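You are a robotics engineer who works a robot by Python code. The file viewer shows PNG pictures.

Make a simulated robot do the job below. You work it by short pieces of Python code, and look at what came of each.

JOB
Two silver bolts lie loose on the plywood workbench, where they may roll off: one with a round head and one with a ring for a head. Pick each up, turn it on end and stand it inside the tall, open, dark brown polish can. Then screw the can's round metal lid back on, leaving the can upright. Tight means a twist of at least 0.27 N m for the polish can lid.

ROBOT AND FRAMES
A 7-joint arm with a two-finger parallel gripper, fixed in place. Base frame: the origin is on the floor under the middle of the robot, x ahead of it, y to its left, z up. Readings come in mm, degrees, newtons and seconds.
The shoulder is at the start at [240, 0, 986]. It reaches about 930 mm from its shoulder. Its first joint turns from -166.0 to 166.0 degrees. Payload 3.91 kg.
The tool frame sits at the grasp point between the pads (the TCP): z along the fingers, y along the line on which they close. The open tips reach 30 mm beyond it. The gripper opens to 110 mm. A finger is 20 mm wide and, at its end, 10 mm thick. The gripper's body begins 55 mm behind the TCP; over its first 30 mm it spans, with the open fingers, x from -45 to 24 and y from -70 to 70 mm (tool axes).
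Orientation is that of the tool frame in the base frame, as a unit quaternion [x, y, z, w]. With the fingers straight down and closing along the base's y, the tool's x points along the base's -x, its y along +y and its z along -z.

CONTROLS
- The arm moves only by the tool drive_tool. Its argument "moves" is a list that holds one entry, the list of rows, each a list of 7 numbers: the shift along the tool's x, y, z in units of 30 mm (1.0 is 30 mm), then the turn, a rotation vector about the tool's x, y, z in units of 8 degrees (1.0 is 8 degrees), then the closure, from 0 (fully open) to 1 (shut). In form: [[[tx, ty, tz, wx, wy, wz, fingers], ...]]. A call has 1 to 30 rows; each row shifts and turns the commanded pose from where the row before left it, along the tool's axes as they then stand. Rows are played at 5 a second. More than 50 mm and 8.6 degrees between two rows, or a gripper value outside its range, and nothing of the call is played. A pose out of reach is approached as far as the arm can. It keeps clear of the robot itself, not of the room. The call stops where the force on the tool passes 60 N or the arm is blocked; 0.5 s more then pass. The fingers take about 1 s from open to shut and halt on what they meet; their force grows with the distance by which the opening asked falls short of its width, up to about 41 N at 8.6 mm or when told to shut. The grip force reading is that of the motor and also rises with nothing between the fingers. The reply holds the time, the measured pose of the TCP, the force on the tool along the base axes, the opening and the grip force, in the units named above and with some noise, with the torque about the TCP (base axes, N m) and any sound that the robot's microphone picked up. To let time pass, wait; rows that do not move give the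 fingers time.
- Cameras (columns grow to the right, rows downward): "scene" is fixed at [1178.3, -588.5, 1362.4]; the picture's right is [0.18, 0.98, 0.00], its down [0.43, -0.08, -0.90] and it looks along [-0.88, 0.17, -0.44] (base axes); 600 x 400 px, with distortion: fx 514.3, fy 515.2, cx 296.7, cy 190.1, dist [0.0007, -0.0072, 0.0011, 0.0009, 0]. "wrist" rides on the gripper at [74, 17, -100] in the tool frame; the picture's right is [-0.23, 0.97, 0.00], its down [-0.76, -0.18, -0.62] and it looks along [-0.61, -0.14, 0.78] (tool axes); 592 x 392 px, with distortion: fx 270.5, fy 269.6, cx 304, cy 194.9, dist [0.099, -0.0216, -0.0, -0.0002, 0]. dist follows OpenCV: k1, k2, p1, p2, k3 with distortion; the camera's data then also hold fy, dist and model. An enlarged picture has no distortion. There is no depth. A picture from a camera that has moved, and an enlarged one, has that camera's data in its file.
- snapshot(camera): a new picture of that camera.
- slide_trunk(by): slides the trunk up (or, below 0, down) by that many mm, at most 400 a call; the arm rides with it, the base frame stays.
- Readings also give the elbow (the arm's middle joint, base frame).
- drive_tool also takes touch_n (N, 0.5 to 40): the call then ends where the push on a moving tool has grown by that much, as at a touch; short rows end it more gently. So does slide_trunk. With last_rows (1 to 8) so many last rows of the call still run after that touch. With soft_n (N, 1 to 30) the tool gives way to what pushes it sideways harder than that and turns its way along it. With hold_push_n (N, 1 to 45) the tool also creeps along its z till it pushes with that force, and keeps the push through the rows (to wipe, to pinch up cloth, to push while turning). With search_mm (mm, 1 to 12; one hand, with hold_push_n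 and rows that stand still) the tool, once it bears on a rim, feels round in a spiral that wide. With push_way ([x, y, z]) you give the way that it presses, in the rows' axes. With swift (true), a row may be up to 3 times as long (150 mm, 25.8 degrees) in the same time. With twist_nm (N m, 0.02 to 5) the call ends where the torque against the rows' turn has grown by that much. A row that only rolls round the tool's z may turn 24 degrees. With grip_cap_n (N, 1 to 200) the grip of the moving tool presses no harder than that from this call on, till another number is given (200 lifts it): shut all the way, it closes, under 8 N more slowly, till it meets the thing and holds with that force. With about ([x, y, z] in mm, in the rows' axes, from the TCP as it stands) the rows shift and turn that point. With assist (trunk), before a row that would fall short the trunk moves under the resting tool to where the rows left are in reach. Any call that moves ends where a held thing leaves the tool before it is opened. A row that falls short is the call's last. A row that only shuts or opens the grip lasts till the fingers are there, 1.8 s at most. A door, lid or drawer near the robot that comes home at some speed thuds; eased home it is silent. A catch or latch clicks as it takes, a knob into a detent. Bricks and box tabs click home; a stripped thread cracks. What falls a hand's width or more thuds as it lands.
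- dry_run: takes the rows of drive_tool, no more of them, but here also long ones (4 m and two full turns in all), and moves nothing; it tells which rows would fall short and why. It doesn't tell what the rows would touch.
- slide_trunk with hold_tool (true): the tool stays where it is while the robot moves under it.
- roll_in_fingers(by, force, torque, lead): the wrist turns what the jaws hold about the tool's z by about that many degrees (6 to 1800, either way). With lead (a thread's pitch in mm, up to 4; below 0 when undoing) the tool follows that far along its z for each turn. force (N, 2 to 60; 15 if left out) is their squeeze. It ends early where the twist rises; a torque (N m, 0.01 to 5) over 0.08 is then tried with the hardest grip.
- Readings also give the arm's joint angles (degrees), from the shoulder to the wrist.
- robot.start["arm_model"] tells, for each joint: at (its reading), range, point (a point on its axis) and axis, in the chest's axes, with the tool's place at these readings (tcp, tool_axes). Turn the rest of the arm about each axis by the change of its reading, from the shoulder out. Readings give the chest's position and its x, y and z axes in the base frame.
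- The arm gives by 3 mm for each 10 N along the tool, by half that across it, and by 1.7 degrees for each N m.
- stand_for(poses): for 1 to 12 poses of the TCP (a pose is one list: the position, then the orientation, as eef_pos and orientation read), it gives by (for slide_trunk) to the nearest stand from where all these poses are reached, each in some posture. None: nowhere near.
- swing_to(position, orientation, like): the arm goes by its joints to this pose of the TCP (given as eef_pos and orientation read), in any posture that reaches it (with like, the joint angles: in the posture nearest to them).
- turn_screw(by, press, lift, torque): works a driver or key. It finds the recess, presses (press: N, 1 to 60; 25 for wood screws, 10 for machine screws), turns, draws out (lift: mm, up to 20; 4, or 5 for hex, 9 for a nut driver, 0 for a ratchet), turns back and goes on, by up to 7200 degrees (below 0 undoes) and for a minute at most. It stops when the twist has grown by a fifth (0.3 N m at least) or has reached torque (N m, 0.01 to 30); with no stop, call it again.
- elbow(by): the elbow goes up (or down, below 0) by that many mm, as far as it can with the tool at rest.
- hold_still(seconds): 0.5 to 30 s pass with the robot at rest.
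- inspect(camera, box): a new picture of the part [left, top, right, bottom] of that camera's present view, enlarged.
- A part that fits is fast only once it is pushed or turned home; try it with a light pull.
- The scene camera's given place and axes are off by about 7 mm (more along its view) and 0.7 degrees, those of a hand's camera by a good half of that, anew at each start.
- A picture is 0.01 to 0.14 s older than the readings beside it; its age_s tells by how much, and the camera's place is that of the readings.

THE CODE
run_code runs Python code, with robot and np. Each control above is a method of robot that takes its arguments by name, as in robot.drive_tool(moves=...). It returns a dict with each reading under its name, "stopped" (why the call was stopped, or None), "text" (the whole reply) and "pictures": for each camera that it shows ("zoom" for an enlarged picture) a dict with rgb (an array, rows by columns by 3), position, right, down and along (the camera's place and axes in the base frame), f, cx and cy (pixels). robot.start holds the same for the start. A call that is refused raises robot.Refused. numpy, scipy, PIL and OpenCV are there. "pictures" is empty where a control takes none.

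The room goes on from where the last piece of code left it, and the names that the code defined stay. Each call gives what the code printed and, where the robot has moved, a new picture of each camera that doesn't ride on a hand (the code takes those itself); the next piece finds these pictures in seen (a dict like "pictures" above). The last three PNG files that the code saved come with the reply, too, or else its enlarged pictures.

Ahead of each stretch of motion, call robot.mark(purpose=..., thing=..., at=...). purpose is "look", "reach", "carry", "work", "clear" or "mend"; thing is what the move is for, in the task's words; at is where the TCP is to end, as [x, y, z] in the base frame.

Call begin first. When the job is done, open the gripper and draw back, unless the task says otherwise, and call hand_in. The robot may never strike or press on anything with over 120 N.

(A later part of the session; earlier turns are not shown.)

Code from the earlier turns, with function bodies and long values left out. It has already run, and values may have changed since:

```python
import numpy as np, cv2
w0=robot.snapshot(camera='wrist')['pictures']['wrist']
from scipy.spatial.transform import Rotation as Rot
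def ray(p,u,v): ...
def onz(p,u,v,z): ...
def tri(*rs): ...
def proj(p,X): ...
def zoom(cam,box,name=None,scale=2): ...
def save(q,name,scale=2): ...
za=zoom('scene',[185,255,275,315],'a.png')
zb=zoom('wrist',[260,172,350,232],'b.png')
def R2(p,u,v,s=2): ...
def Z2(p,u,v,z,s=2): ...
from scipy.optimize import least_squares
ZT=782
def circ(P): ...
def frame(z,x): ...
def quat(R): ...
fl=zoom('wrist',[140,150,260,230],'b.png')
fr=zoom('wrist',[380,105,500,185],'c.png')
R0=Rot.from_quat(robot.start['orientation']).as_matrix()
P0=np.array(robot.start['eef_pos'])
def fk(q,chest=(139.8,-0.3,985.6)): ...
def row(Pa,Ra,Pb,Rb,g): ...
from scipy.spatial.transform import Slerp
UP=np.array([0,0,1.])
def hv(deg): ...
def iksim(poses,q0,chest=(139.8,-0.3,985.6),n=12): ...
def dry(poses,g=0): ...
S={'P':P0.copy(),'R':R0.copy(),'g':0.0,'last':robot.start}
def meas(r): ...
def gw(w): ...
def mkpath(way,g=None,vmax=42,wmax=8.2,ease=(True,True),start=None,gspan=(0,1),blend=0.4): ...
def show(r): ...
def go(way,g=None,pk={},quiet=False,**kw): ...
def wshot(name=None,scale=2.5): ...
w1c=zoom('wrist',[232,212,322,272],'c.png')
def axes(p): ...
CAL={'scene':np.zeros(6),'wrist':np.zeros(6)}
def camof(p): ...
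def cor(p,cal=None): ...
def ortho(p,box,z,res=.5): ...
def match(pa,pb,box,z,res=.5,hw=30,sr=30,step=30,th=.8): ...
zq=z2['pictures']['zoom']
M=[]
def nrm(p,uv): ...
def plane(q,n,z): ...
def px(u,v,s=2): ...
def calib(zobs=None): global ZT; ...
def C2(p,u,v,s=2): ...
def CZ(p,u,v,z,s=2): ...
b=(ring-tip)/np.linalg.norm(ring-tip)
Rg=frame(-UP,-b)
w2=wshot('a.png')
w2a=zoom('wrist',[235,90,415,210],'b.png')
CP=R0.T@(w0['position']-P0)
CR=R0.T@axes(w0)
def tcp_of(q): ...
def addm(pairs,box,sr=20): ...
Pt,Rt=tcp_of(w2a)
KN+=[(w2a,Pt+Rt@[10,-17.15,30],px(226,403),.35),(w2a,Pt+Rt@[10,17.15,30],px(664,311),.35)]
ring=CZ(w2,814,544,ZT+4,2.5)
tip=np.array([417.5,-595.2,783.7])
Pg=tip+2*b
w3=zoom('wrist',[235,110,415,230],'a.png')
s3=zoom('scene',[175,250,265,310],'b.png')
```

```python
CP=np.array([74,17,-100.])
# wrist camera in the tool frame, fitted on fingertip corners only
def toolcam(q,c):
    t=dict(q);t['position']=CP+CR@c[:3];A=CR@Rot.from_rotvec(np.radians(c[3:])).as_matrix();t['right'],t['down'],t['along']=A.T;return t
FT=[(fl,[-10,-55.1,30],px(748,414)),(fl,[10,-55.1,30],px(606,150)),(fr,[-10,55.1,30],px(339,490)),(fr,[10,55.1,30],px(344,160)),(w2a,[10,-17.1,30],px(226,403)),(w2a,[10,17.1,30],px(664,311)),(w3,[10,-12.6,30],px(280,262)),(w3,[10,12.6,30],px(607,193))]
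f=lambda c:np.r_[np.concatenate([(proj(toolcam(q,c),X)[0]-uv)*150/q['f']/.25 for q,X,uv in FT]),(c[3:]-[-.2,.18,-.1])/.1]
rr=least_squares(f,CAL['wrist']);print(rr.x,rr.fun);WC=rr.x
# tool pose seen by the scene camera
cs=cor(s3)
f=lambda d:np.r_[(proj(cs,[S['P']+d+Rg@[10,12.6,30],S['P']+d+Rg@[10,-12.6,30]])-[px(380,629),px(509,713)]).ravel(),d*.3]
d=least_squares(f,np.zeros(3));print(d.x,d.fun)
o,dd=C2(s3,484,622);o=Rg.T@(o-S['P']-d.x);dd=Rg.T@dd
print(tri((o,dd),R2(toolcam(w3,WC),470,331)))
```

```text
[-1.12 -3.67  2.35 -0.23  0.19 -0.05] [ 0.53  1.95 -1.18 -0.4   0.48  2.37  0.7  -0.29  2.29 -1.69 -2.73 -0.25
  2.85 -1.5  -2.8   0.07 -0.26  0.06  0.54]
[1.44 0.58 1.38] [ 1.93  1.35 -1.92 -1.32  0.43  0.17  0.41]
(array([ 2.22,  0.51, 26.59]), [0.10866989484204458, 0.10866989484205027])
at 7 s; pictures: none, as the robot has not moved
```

```python
def grip(g,n=1,**kw):
    r=robot.drive_tool(moves=[[[0,0,0,0,0,0,g]]*n],**kw);S['g']=g;S['last']=r;show(r);return r
r=grip(1.0)
if 4<r['grip_width']<9:
    robot.mark(purpose='carry',thing='bolt with a ring for a head',at=[553,-671,960])
    r=go([(S['P']+50*UP,Rg)])
w4=zoom('wrist',[190,110,460,290],'a.png')
s4=zoom('scene',[165,225,270,295],'b.png')
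```

```text
t: 8.0 | eef_pos: [415.8, -592.2, 809.7] | orientation: [0.896, -0.444, 0.0, 0.0] | force: [0.7, 0.1, 2.7] | mean force: [0.13, -0.5, 2.59] | wrist_torque: [0.01, 0.02, -0.02] | grip_width: 6.4 | grasp_force: 41.0 | joint angles: [37.2, 100.4, 99.5, 73.5, 77.3, 84.1, -56.5] | elbow: [503.2, -244.3, 1043.3] | joints allow a turn about the tool's z of: [230.0, -120.0] | trunk travel left (down, up): [-501.0, 182.0] | chest position: [139.7, -0.2, 985.6]  | STOP: None 
t: 8.9 | eef_pos: [416.2, -593.4, 859.7] | orientation: [0.896, -0.444, 0.001, -0.001] | force: [0.0, -0.3, -0.3] | wrist_torque: [-0.01, 0.01, 0.02] | grip_width: 6.4 | grasp_force: 41.2 | joint angles: [37.3, 104.0, 96.8, 72.3, 74.6, 88.0, -55.7] | elbow: [499.0, -236.5, 1069.6] | joints allow a turn about the tool's z of: [220.0, -120.0] | trunk travel left (down, up): [-501.0, 182.0] | chest position: [139.8, -0.3, 985.5]  | STOP: None 
3 rows; err [ 0.71 -0.19  0.75] [ 0.05 -0.15  0.15]
at 9 s; pictures: scene, a.png, b.png
```

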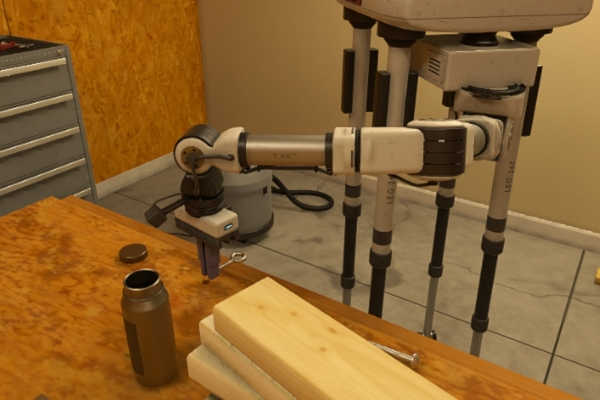

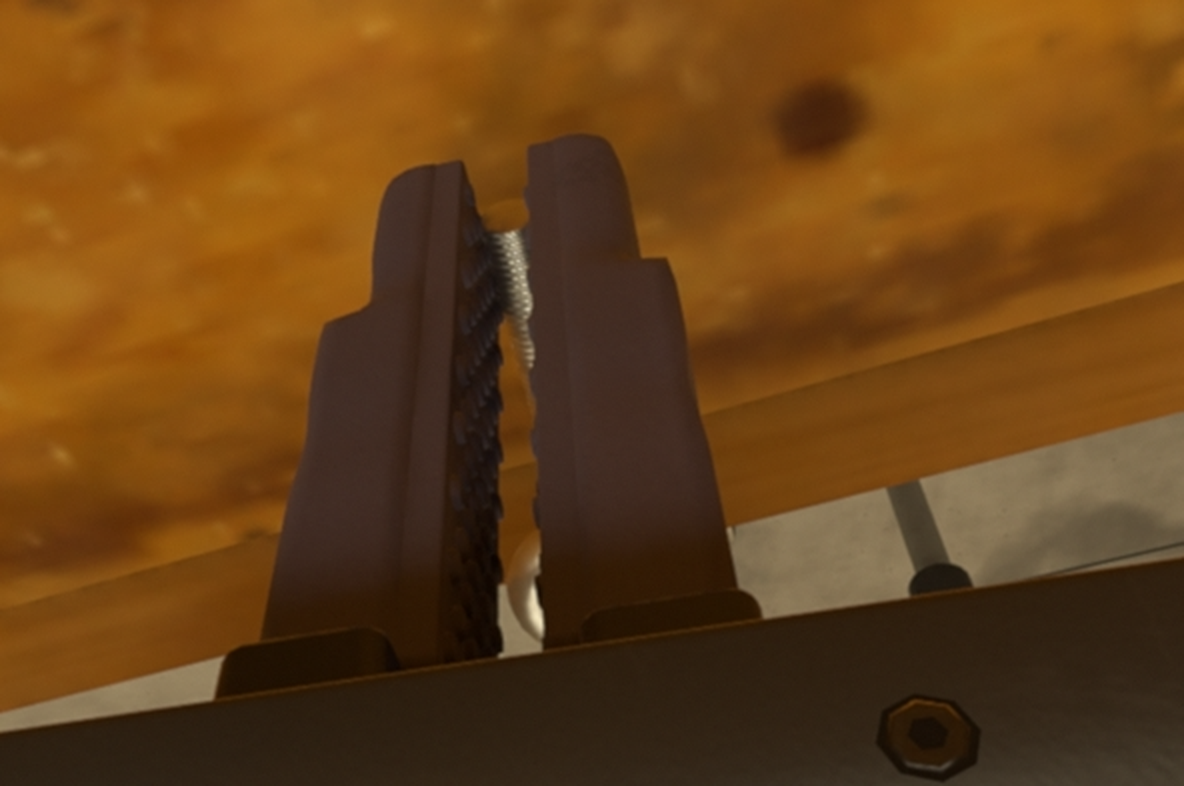

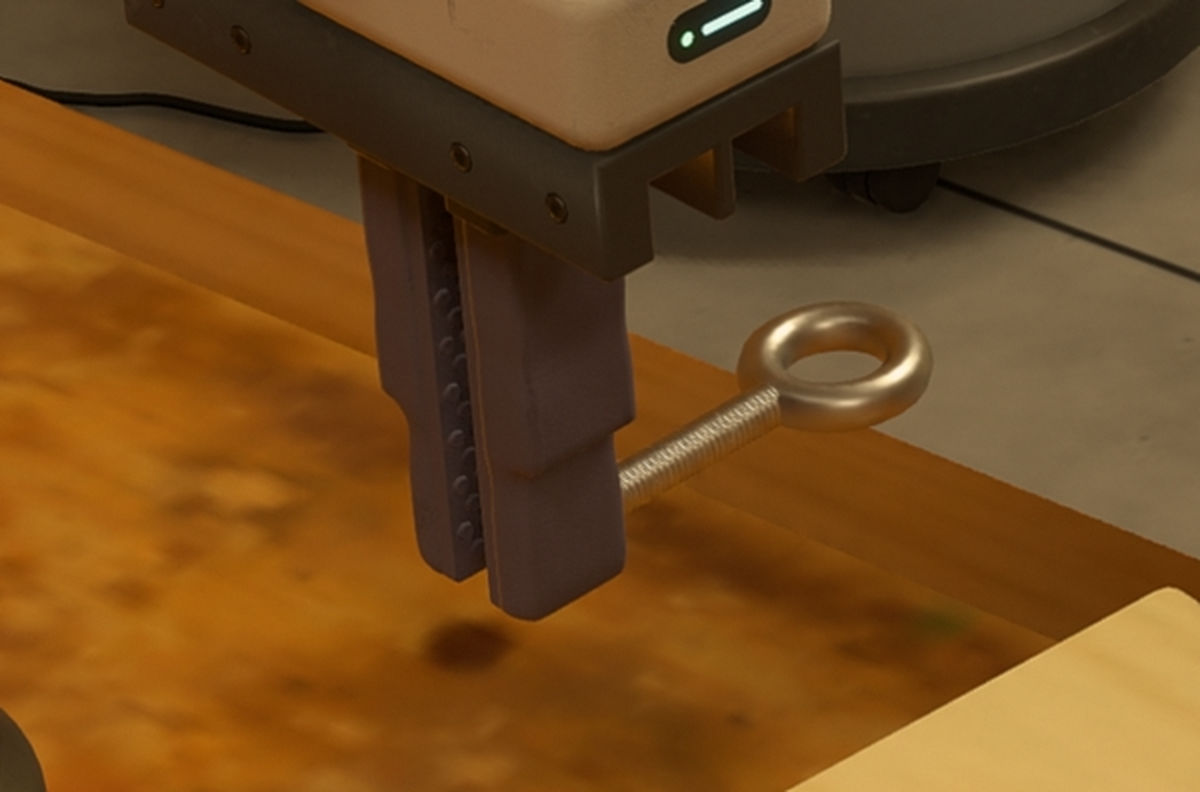

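```python
def in_tool(q,u,v,P,R,ax=1,val=0):
    o,d=C2(q,u,v);o=R.T@(o-P);d=R.T@d;return o+d*(val-o[ax])/d[ax]
Pm=S['P']+[.7,0,.7]
print('ring in tool',in_tool(s4,835,366,Pm,Rg),'shank',in_tool(s4,625,487,Pm,Rg),'corner',in_tool(s4,459,582,Pm,Rg,1,3.2))
CAN=np.array([575.7,-685.2,947.4])
h=hv(-35);Rc=frame(h,UP);Pc=CAN-26.6*h
way=[([455,-612,1000],Slerp([0,1],Rot.from_matrix([Rg,Rc]))(.5).as_matrix()),(Pc+97*UP,Rc)]
rows,poses=mkpath(way)
def clr_can(X):
    X=np.atleast_2d(X);dr=np.maximum(np.linalg.norm(X[:,:2]-CAN[:2],axis=1)-32,0);dz=np.maximum(X[:,2]-CAN[2],0);return np.hypot(dr,dz).min()
pts=np.array([[-83,0,26.6],[-66,16,26.6],[-66,-16,26.6],[-10,0,30],[10,0,30],[100,17,-100]])
print([round(clr_can(p+pts@R.T)) for p,R in poses])
assert min(clr_can(p+pts@R.T) for p,R in poses)>8
r=go(way)
w5=wshot('a.png');w5a=zoom('wrist',[220,130,430,270],'b.png')
s5=zoom('scene',[80,205,215,295],'c.png')
```

```text
ring in tool [-66.7    0.    26.24] shank [-22.21   0.    26.66] corner [ 8.67  3.2  29.63]
[82, 85, 97, 119, 111, 100, 89, 80, 75, 66, 53, 29, 3, 10, 14]
Traceback (most recent call last):
  File "code18", line 14, in <module>
    assert min(clr_can(p+pts@R.T) for p,R in poses)>8
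           ^^^^^^^^^^^^^^^^^^^^^^^^^^^^^^^^^^^^^^^^^^
AssertionError
at 9 s; pictures: none, as the robot has not moved
```

```python
way=[([455,-612,1052],Slerp([0,1],Rot.from_matrix([Rg,Rc]))(.55).as_matrix()),(Pc+97*UP,Rc)]
rows,poses=mkpath(way)
print([round(clr_can(p+pts@R.T)) for p,R in poses])
assert min(clr_can(p+pts@R.T) for p,R in poses)>8
r=go(way)
w5=wshot('a.png');w5a=zoom('wrist',[220,130,430,270],'b.png')
s5=zoom('scene',[80,205,215,295],'c.png')
```

```text
[82, 86, 100, 123, 113, 104, 102, 104, 103, 93, 67, 36, 13, 13, 14]
t: 12.1 | eef_pos: [553.5, -670.2, 1045.3] | orientation: [0.674, -0.213, 0.675, 0.21] | force: [0.3, -0.4, -0.2] | wrist_torque: [0.01, 0.01, 0.01] | grip_width: 6.4 | grasp_force: 40.9 | joint angles: [33.0, 109.0, 102.0, 86.1, 161.7, 80.5, -100.0] | elbow: [506.6, -214.3, 1096.1] | joints allow a turn about the tool's z of: [280.0, -70.0] | trunk travel left (down, up): [-501.0, 182.0] | chest position: [139.8, -0.4, 985.5]  | STOP: None 
14 rows; err [-0.41 -0.26  0.9 ] [ 0.21 -0.15  0.18]
at 12 s; pictures: scene, a.png, b.png, c.png
```

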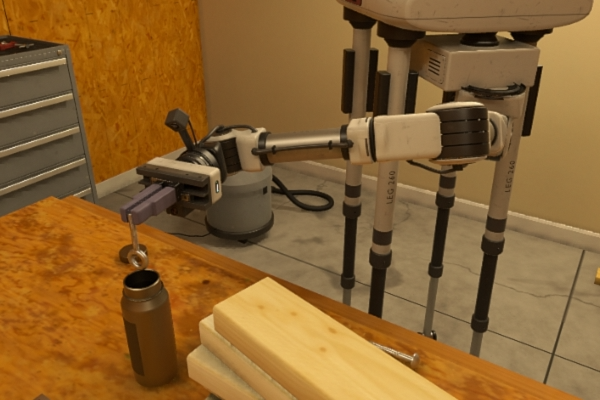

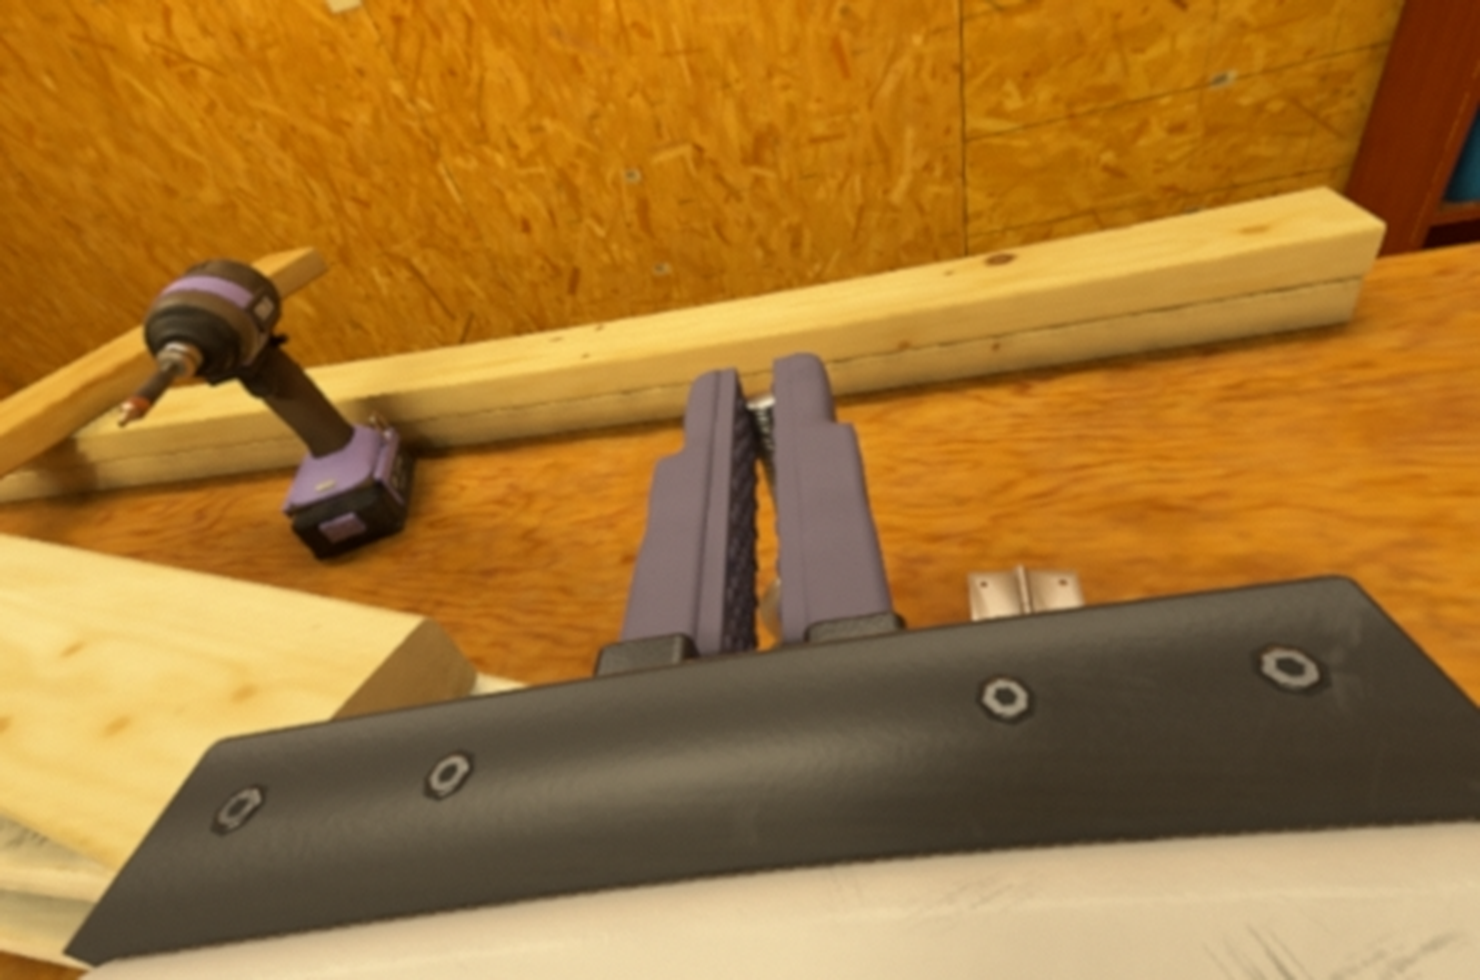

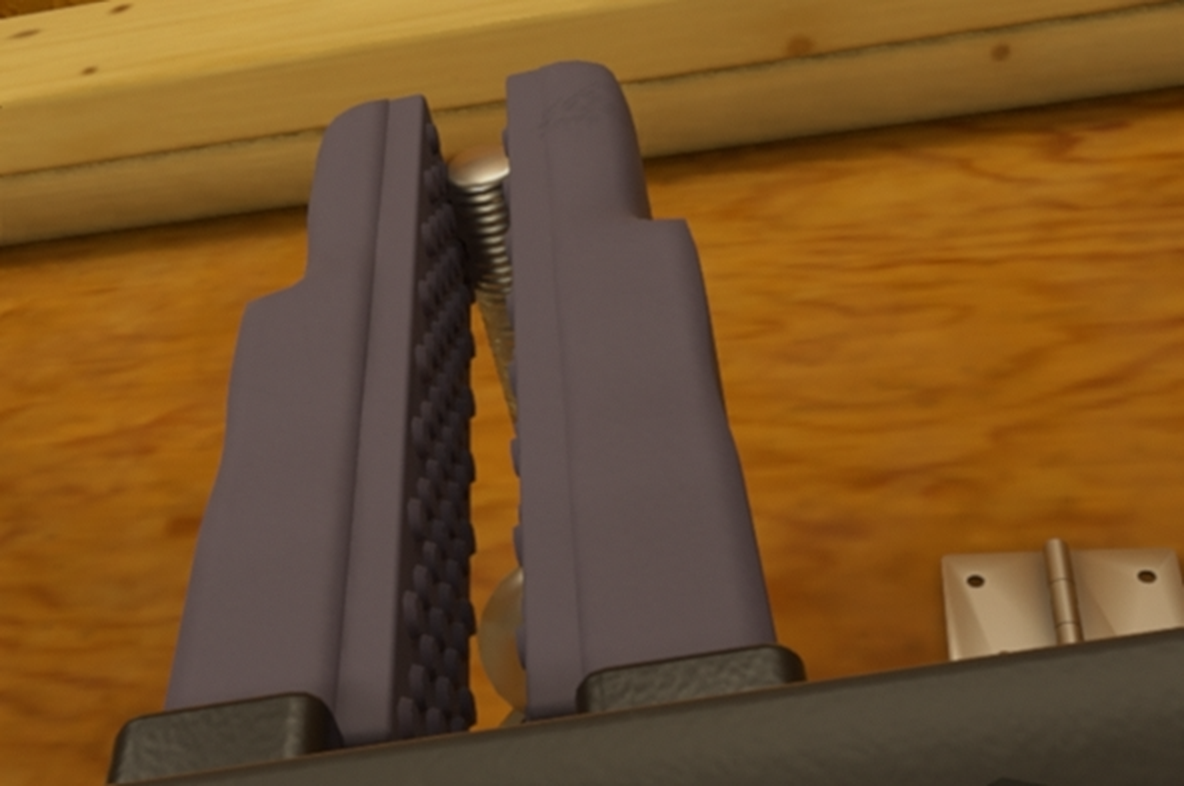

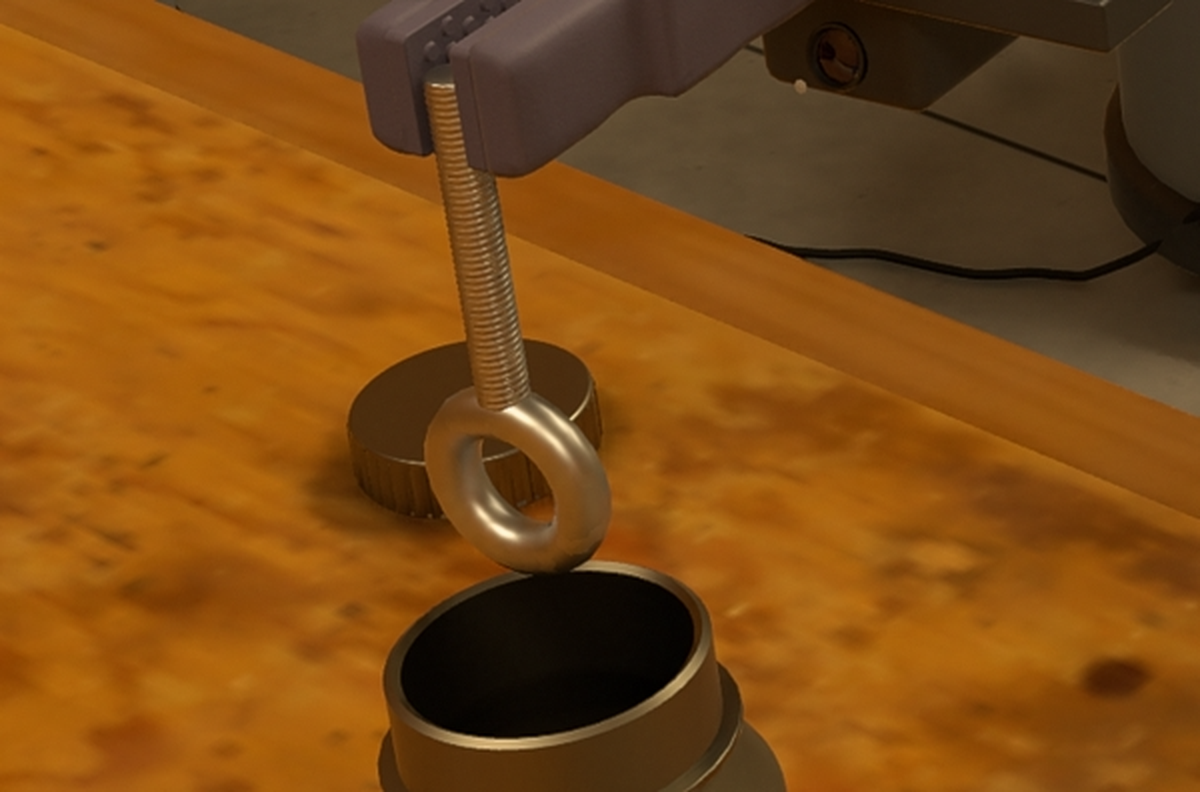

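```python
rc=CZ(s5,517,480,1045-66.6);cc=circ([CZ(s5,u,v,947.4) for u,v in [(398,680),(420,632),(500,585),(600,571),(670,592),(695,635),(660,690),(570,731),(490,739),(425,718)]])
print(rc,cc)
assert np.linalg.norm(rc[:2]-cc[0][:2])<3
r=go([(Pc+12.5*UP,Rc)],pk=dict(vmax=10),touch_n=3)
w6=wshot('a.png');w6a=zoom('wrist',[235,120,385,220],'b.png')
s6=zoom('scene',[85,240,205,320],'c.png')
```

```text
[ 575.2  -683.64  978.4 ] (array([ 575.84, -683.19,   21.66]), np.float64(0.22624018707110238))
t: 16.0 | eef_pos: [554.4, -670.2, 960.5] | orientation: [0.674, -0.213, 0.675, 0.211] | force: [-0.4, -0.9, -0.7] | wrist_torque: [0.03, 0.02, 0.01] | grip_width: 6.4 | grasp_force: 41.5 | joint angles: [35.9, 106.8, 112.9, 86.7, 164.0, 81.3, -110.9] | elbow: [502.6, -231.5, 1077.6] | joints allow a turn about the tool's z of: [300.0, -60.0] | trunk travel left (down, up): [-501.0, 182.0] | chest position: [139.3, -0.7, 985.9]  | STOP: None 
11 rows; err [ 0.49 -0.26  0.6 ] [ 0.13 -0.13  0.1 ]
at 16 s; pictures: scene, a.png, b.png, c.png
```

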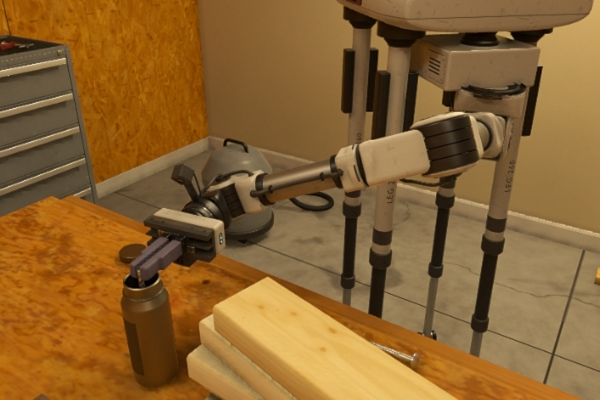

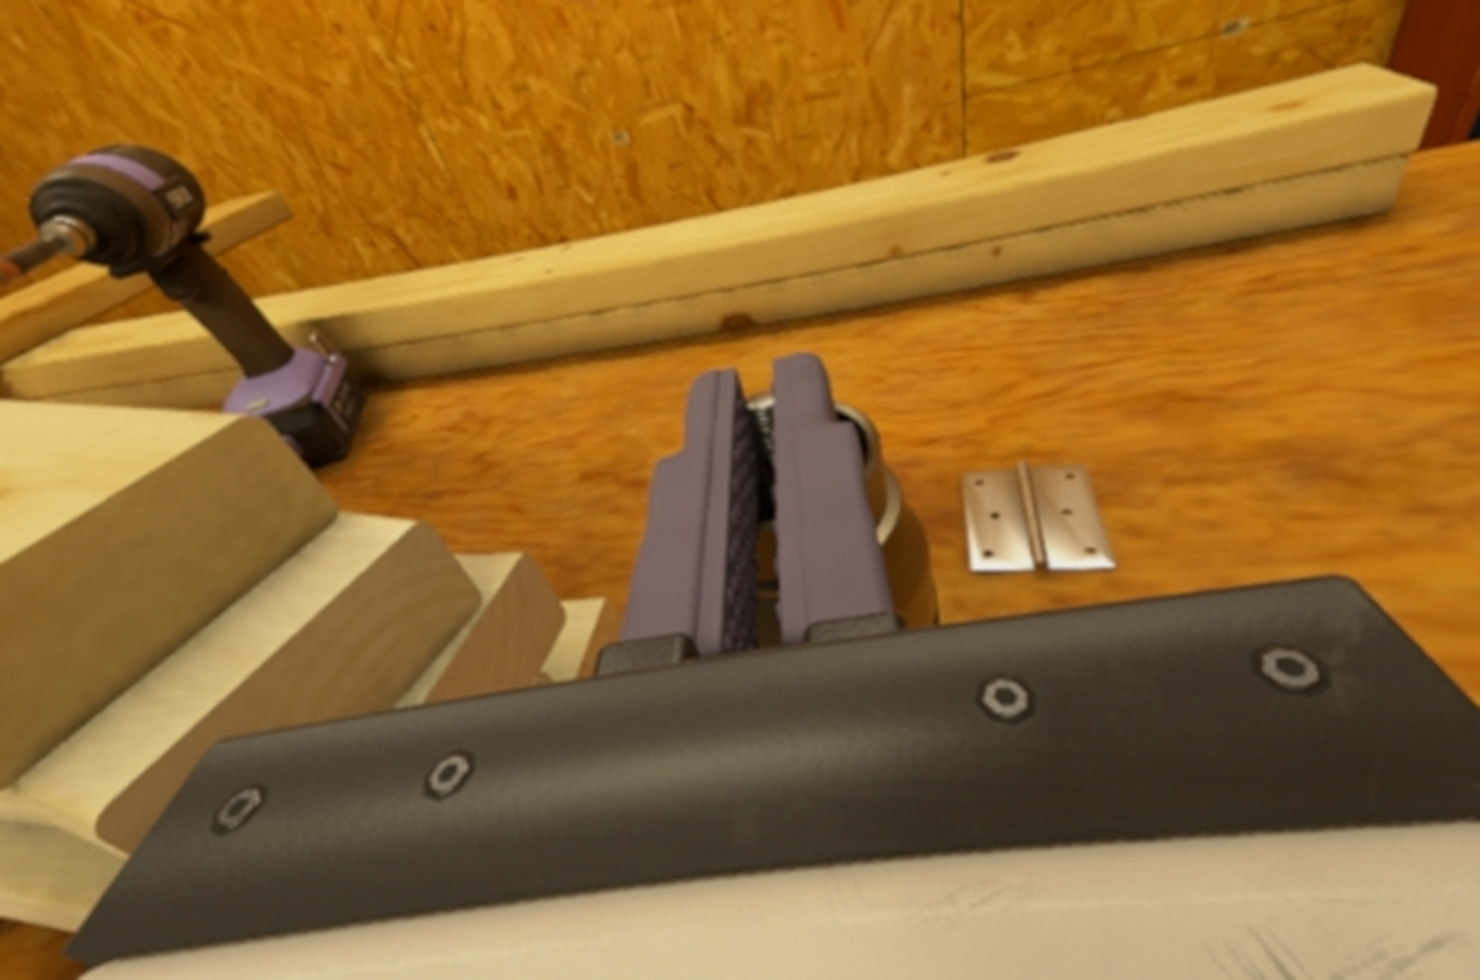

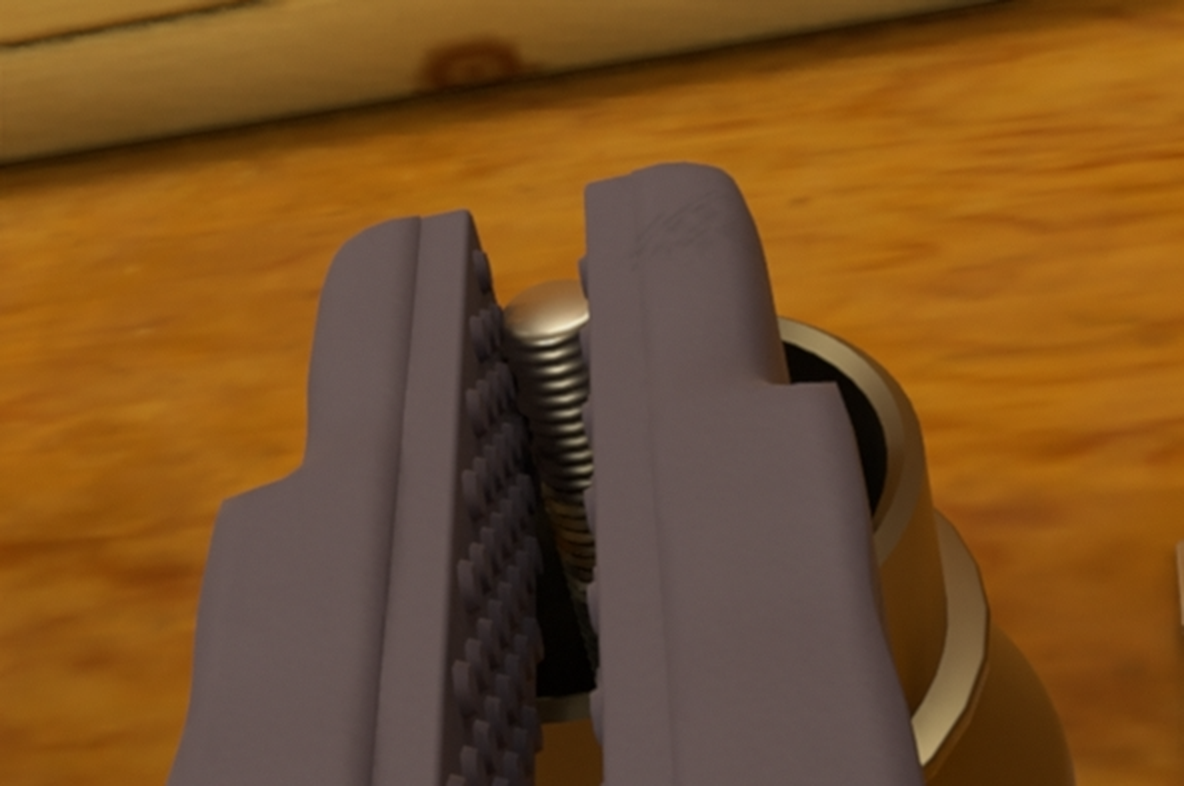

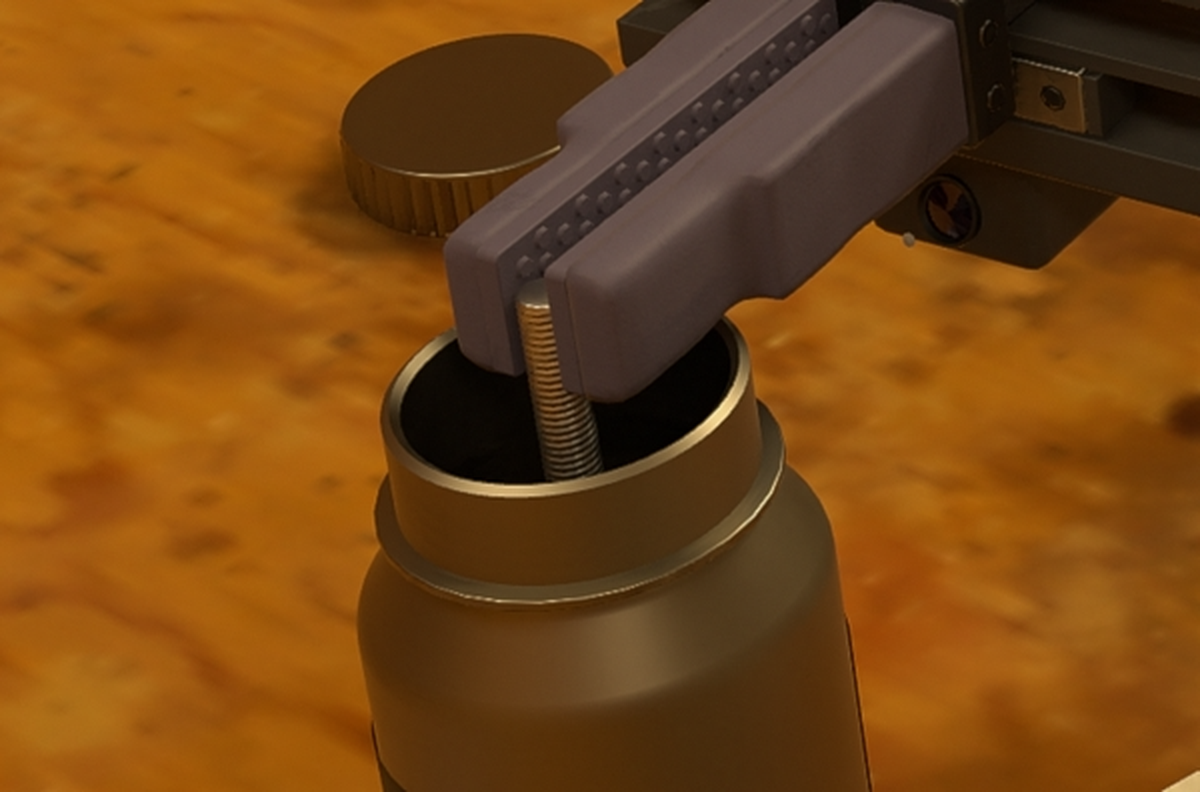

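```python
robot.mark(purpose='clear',thing='bolt with a ring for a head',at=S['P'].round().tolist())
r=grip(gw(40))
w7a=zoom('wrist',[225,125,405,245],'b.png')
s7=zoom('scene',[85,262,215,398],'c.png')
```

```text
t: 16.8 | eef_pos: [554.3, -670.2, 960.3] | orientation: [0.674, -0.214, 0.674, 0.212] | force: [0.4, 0.2, -0.1] | mean force: [-0.08, -0.01, -0.33] | wrist_torque: [0.0, -0.02, 0.01] | grip_width: 40.2 | grasp_force: 0.1 | joint angles: [35.9, 106.8, 112.9, 86.7, 164.0, 81.3, -110.8] | elbow: [503.1, -228.5, 1076.9] | joints allow a turn about the tool's z of: [300.0, -60.0] | trunk travel left (down, up): [-501.0, 182.0] | chest position: [139.4, -0.7, 985.7]  | STOP: None 
heard: thud
at 17 s; pictures: scene, b.png, c.png
```

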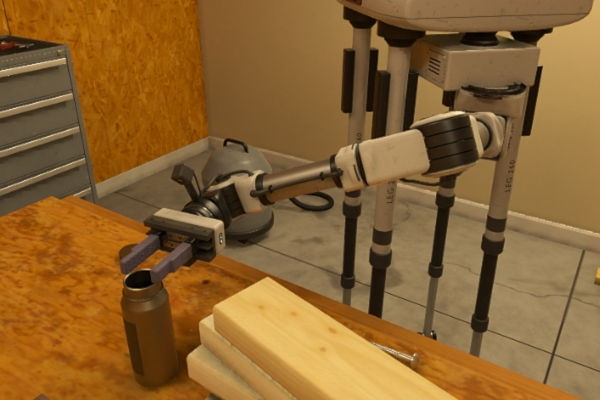

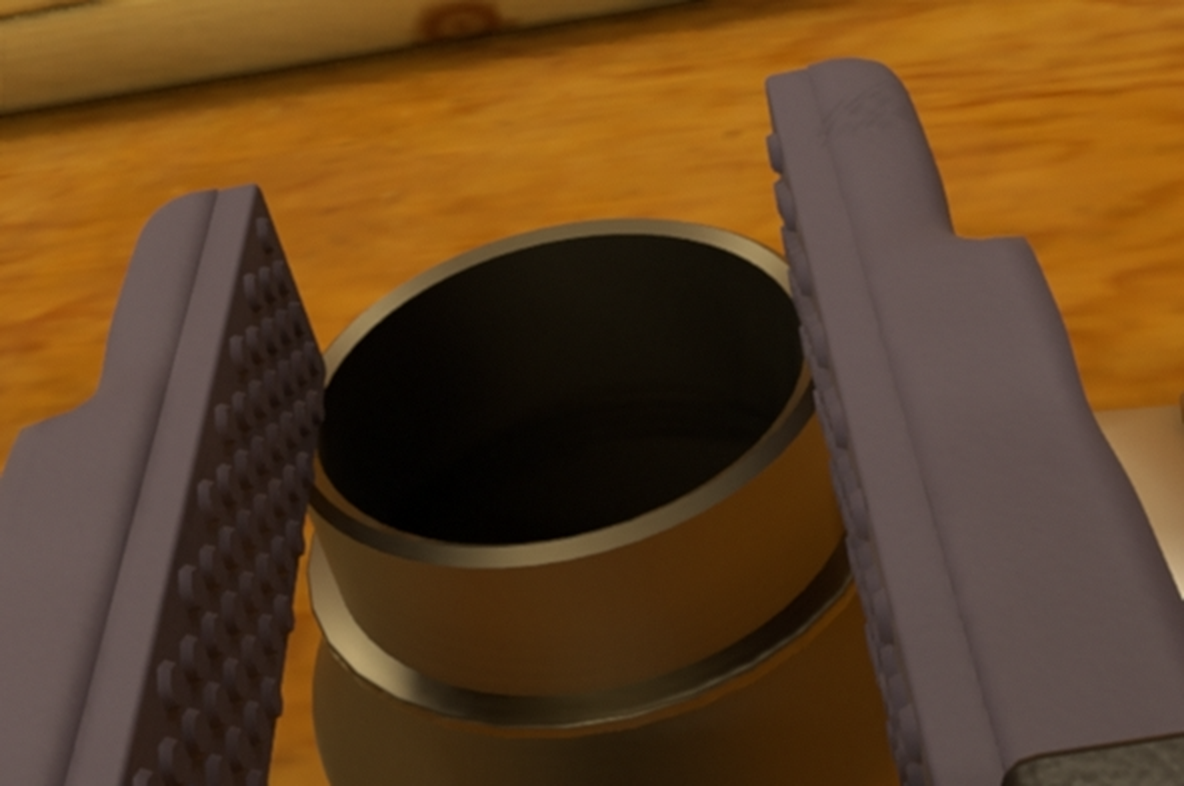

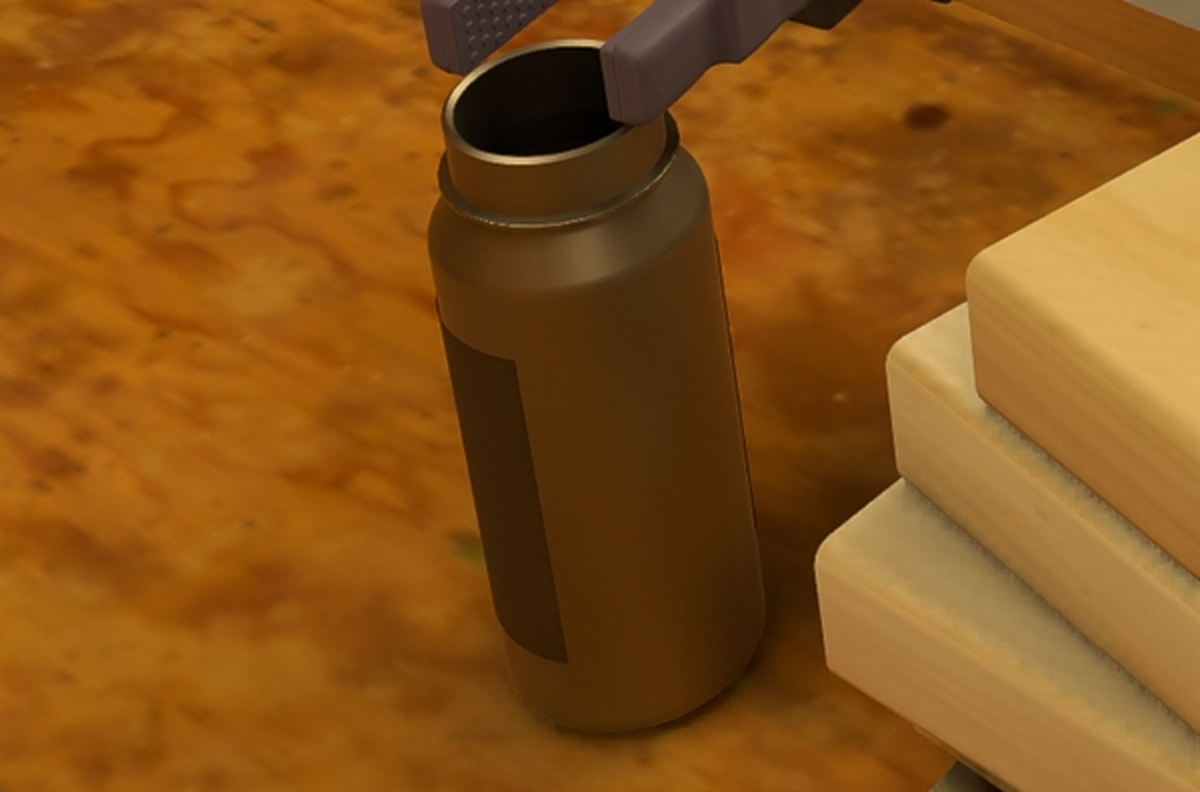

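```python
Pw7=S['P'].copy()
tc=toolcam(w7a,WC)
def tool_plane(tc,u,v,x):
    o,d=R2(tc,u,v);return o+d*(x-o[0])/d[0]
for x in (-12,-13,-14):
    print(x,circ([tool_plane(tc,u,v,x)[1:] for u,v in [(322,470),(345,365),(400,309),(500,256),(620,234),(720,249),(790,298),(800,370),(750,452),(650,513),(500,545),(400,531),(345,500)]]))
# boards as one conservative prism
poly=np.array([[596,-543],[672,-636],[722,-656],[980,-440],[860,-305]],np.float32)
def clr_boards(X):
    return min(np.hypot(max(0,-cv2.pointPolygonTest(poly,(float(x[0]),float(x[1])),True)),max(0,x[2]-970)) for x in np.atleast_2d(X))
def handpts(w):
    a=[[x,s*(w/2+14),z] for x in(-10,10) for s in(-1,1) for z in(30,0,-40)]
    a+=[[x,y,z] for x in(-45,24) for y in(-70,0,70) for z in(-55,-110)]
    a+=[[105,y,z] for y in(-10,45) for z in(-85,-135)]
    a+=[[55*np.cos(t),55*np.sin(t),z] for t in np.arange(8)*np.pi/4 for z in(-160,-205,-255)]
    return np.array(a,float)
tip2=CZ(w1c,575,249,ZT+5);head2=tri(C2(w1c,608,582),ray(cor(zq),368,227))[0];print(tip2,head2)
b2=(head2-tip2)/np.linalg.norm(head2-tip2)
Rg2=frame(-UP+b2*b2[2],-b2)
Pg2=tip2+2*b2-25.8*Rg2[:,2]
sl=Slerp([0,1],Rot.from_matrix([Rc,Rg2]))
way=[([505,-612,1000],sl(.22).as_matrix()),([520,-425,950],sl(.75).as_matrix()),(Pg2+30*UP,Rg2)]
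rows,poses=mkpath(way);hp=handpts(40)
print([(round(clr_can(p+hp@R.T)),round(clr_boards(p+hp@R.T))) for p,R in poses])
print(robot.dry_run(moves=[rows])['text'])
for o in iksim(poses[::3]+[poses[-1]],S['last']['joint angles'],n=3):print(o)
print(Pg2,(Pg2+Rg2@[10,0,30]))
```

```text
-12 (array([-0.74, 26.54, 21.19]), np.float64(0.4169320354957122))
-13 (array([-0.93, 27.94, 21.43]), np.float64(0.42169019584691725))
-14 (array([-1.12, 29.33, 21.67]), np.float64(0.4264483867795761))
[ 584.77 -359.04  784.75] [ 641.14 -306.16  791.55]
[(3, 60), (5, 58), (10, 56), (26, 60), (45, 68), (62, 71), (77, 59), (92, 46), (105, 40), (120, 44), (137, 50), (156, 63), (175, 77), (194, 89), (209, 87), (206, 79), (209, 76), (215, 74), (218, 73)]
every row is in reach
(array([ 27., 115., 108., 100., 153.,  73., -99.]), np.float64(0.0), array([ 517., -182., 1130.]))
(array([ 14., 124., 100., 111., 132.,  57., -76.]), np.float64(0.4), array([ 525., -105., 1182.]))
(array([  1., 124.,  92., 115., 105.,  50., -38.]), np.float64(0.3), array([ 538.,  -39., 1186.]))
(array([ -6., 123.,  88., 113.,  79.,  57.,  -1.]), np.float64(0.1), array([ 543.,   -3., 1183.]))
(array([ -6., 118.,  93., 109.,  71.,  70.,  26.]), np.float64(0.0), array([ 560.,   -3., 1154.]))
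(array([ -3., 114., 101., 103.,  71.,  78.,  41.]), np.float64(0.0), array([ 572.,  -19., 1128.]))
(array([ -3., 114., 101., 103.,  71.,  78.,  41.]), np.float64(0.0), array([ 572.,  -19., 1128.]))
[ 584.57 -359.23  810.63] [ 579.22 -364.25  779.87]
at 17 s; pictures: scene
```

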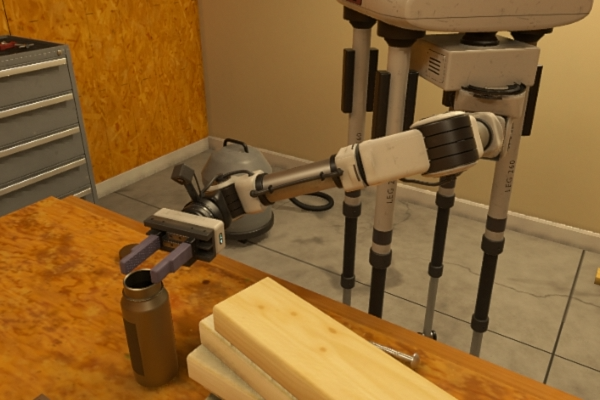

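```python
way=[([505,-615,1015],sl(.2).as_matrix()),([515,-425,950],sl(.75).as_matrix()),(Pg2+28*UP,Rg2)]
robot.mark(purpose='reach',thing='bolt with a round head',at=Pg2.round().tolist())
r=go(way,g=gw(34))
w8=wshot('a.png');w8a=zoom('wrist',[210,100,435,250],'b.png')
print(tcp_of(w8)[0],S['P'],proj(cor(w8a),[tip2,head2])*2)
```

```text
t: 21.0 | eef_pos: [583.0, -358.6, 840.9] | orientation: [-0.369, 0.929, 0.018, 0.041] | force: [0.0, -0.2, 0.4] | wrist_torque: [0.01, 0.02, 0.01] | grip_width: 34.5 | grasp_force: 0.1 | joint angles: [-4.0, 102.8, 91.4, 103.6, 81.0, 89.9, 37.7] | elbow: [593.0, -12.8, 1066.2] | joints allow a turn about the tool's z of: [130.0, -210.0] | trunk travel left (down, up): [-501.0, 182.0] | chest position: [140.0, 0.6, 986.5]  | STOP: None 
18 rows; err [-1.57  0.63  2.27] [0.2  0.05 0.16]
[ 583.91 -356.62  840.3 ] [ 584.57 -359.23  838.63] [[483.86 163.68]
 [603.22 635.69]]
at 21 s; pictures: scene, a.png, b.png
```

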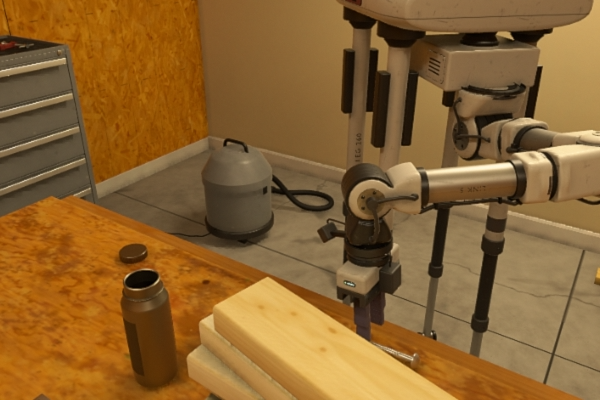

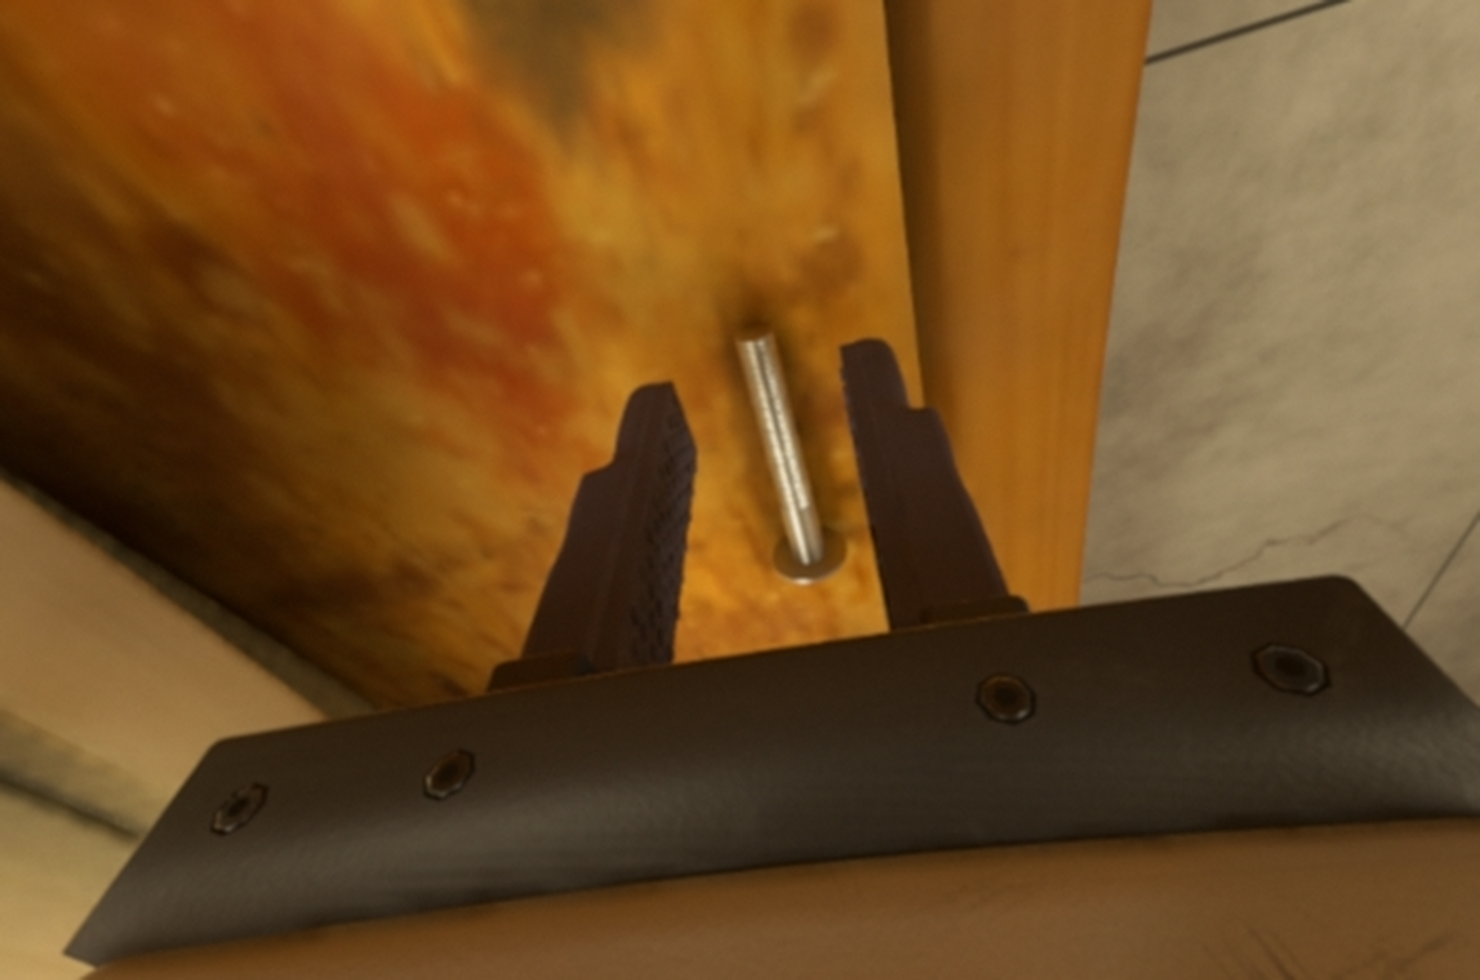

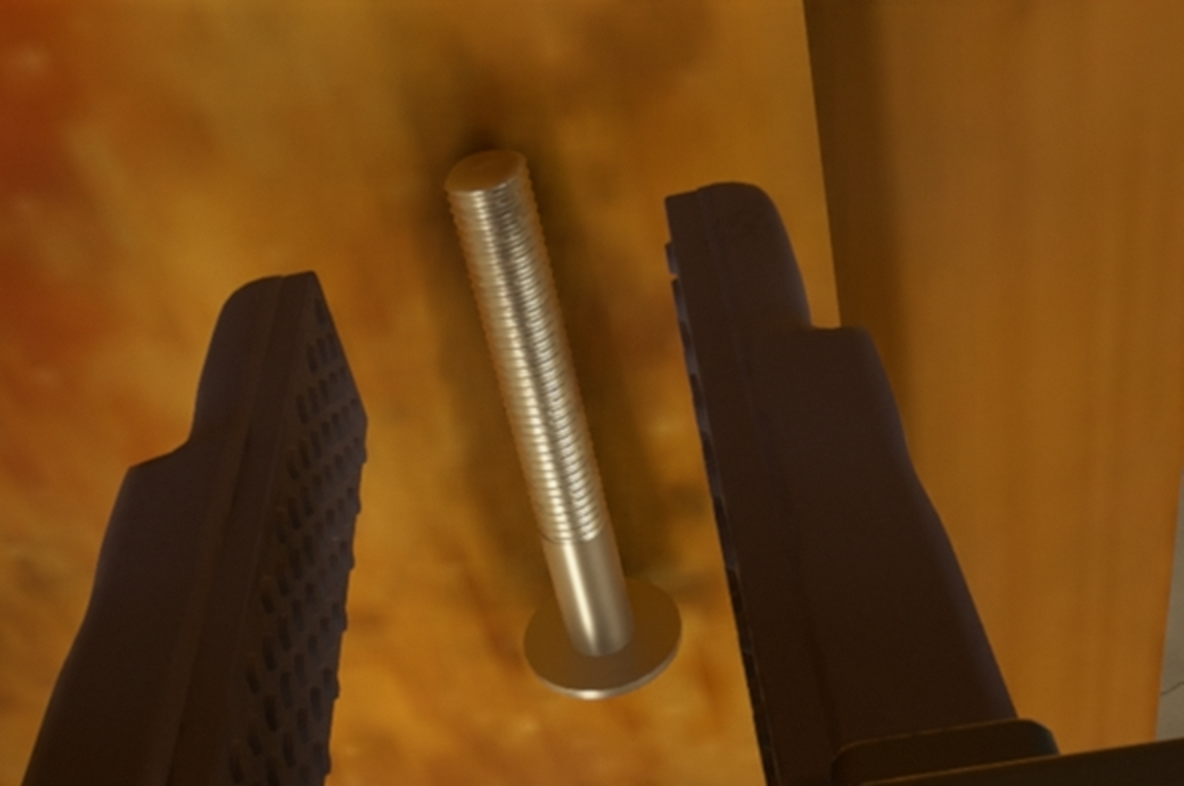

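```python
Pg2c=Pg2+1.5*b2+[.6,-.7,-.3]
r=go([(Pg2c,Rg2)],g=gw(25),pk=dict(vmax=5,ease=(False,True)),touch_n=2.5)
r=grip(1.0)
w9a=zoom('wrist',[220,130,430,270],'b.png')
s9=zoom('scene',[330,300,450,380],'c.png')
```

```text
t: 23.0 | eef_pos: [586.9, -358.4, 810.7] | orientation: [-0.369, 0.928, 0.017, 0.042] | force: [0.0, 0.5, 1.5] | wrist_torque: [-0.09, -0.01, -0.04] | grip_width: 24.6 | grasp_force: 0.6 | joint angles: [-3.7, 100.7, 94.2, 103.8, 83.7, 87.7, 37.4] | elbow: [597.3, -7.5, 1051.1] | joints allow a turn about the tool's z of: [130.0, -210.0] | trunk travel left (down, up): [-501.0, 182.0] | chest position: [140.0, 0.6, 986.5]  | STOP: None 
7 rows; err [0.64 0.51 0.24] [ 0.14 -0.1   0.2 ]
t: 23.6 | eef_pos: [586.9, -358.3, 810.7] | orientation: [-0.369, 0.928, 0.017, 0.042] | force: [-0.2, -0.2, 0.7] | mean force: [-0.09, -0.49, 0.35] | wrist_torque: [0.03, 0.03, 0.0] | grip_width: 8.4 | grasp_force: 40.7 | joint angles: [-3.8, 100.7, 94.1, 103.8, 83.7, 87.7, 37.4] | elbow: [597.3, -7.5, 1051.1] | joints allow a turn about the tool's z of: [130.0, -210.0] | trunk travel left (down, up): [-501.0, 182.0] | chest position: [140.1, 0.6, 986.5]  | STOP: None
at 24 s; pictures: scene, b.png, c.png
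```

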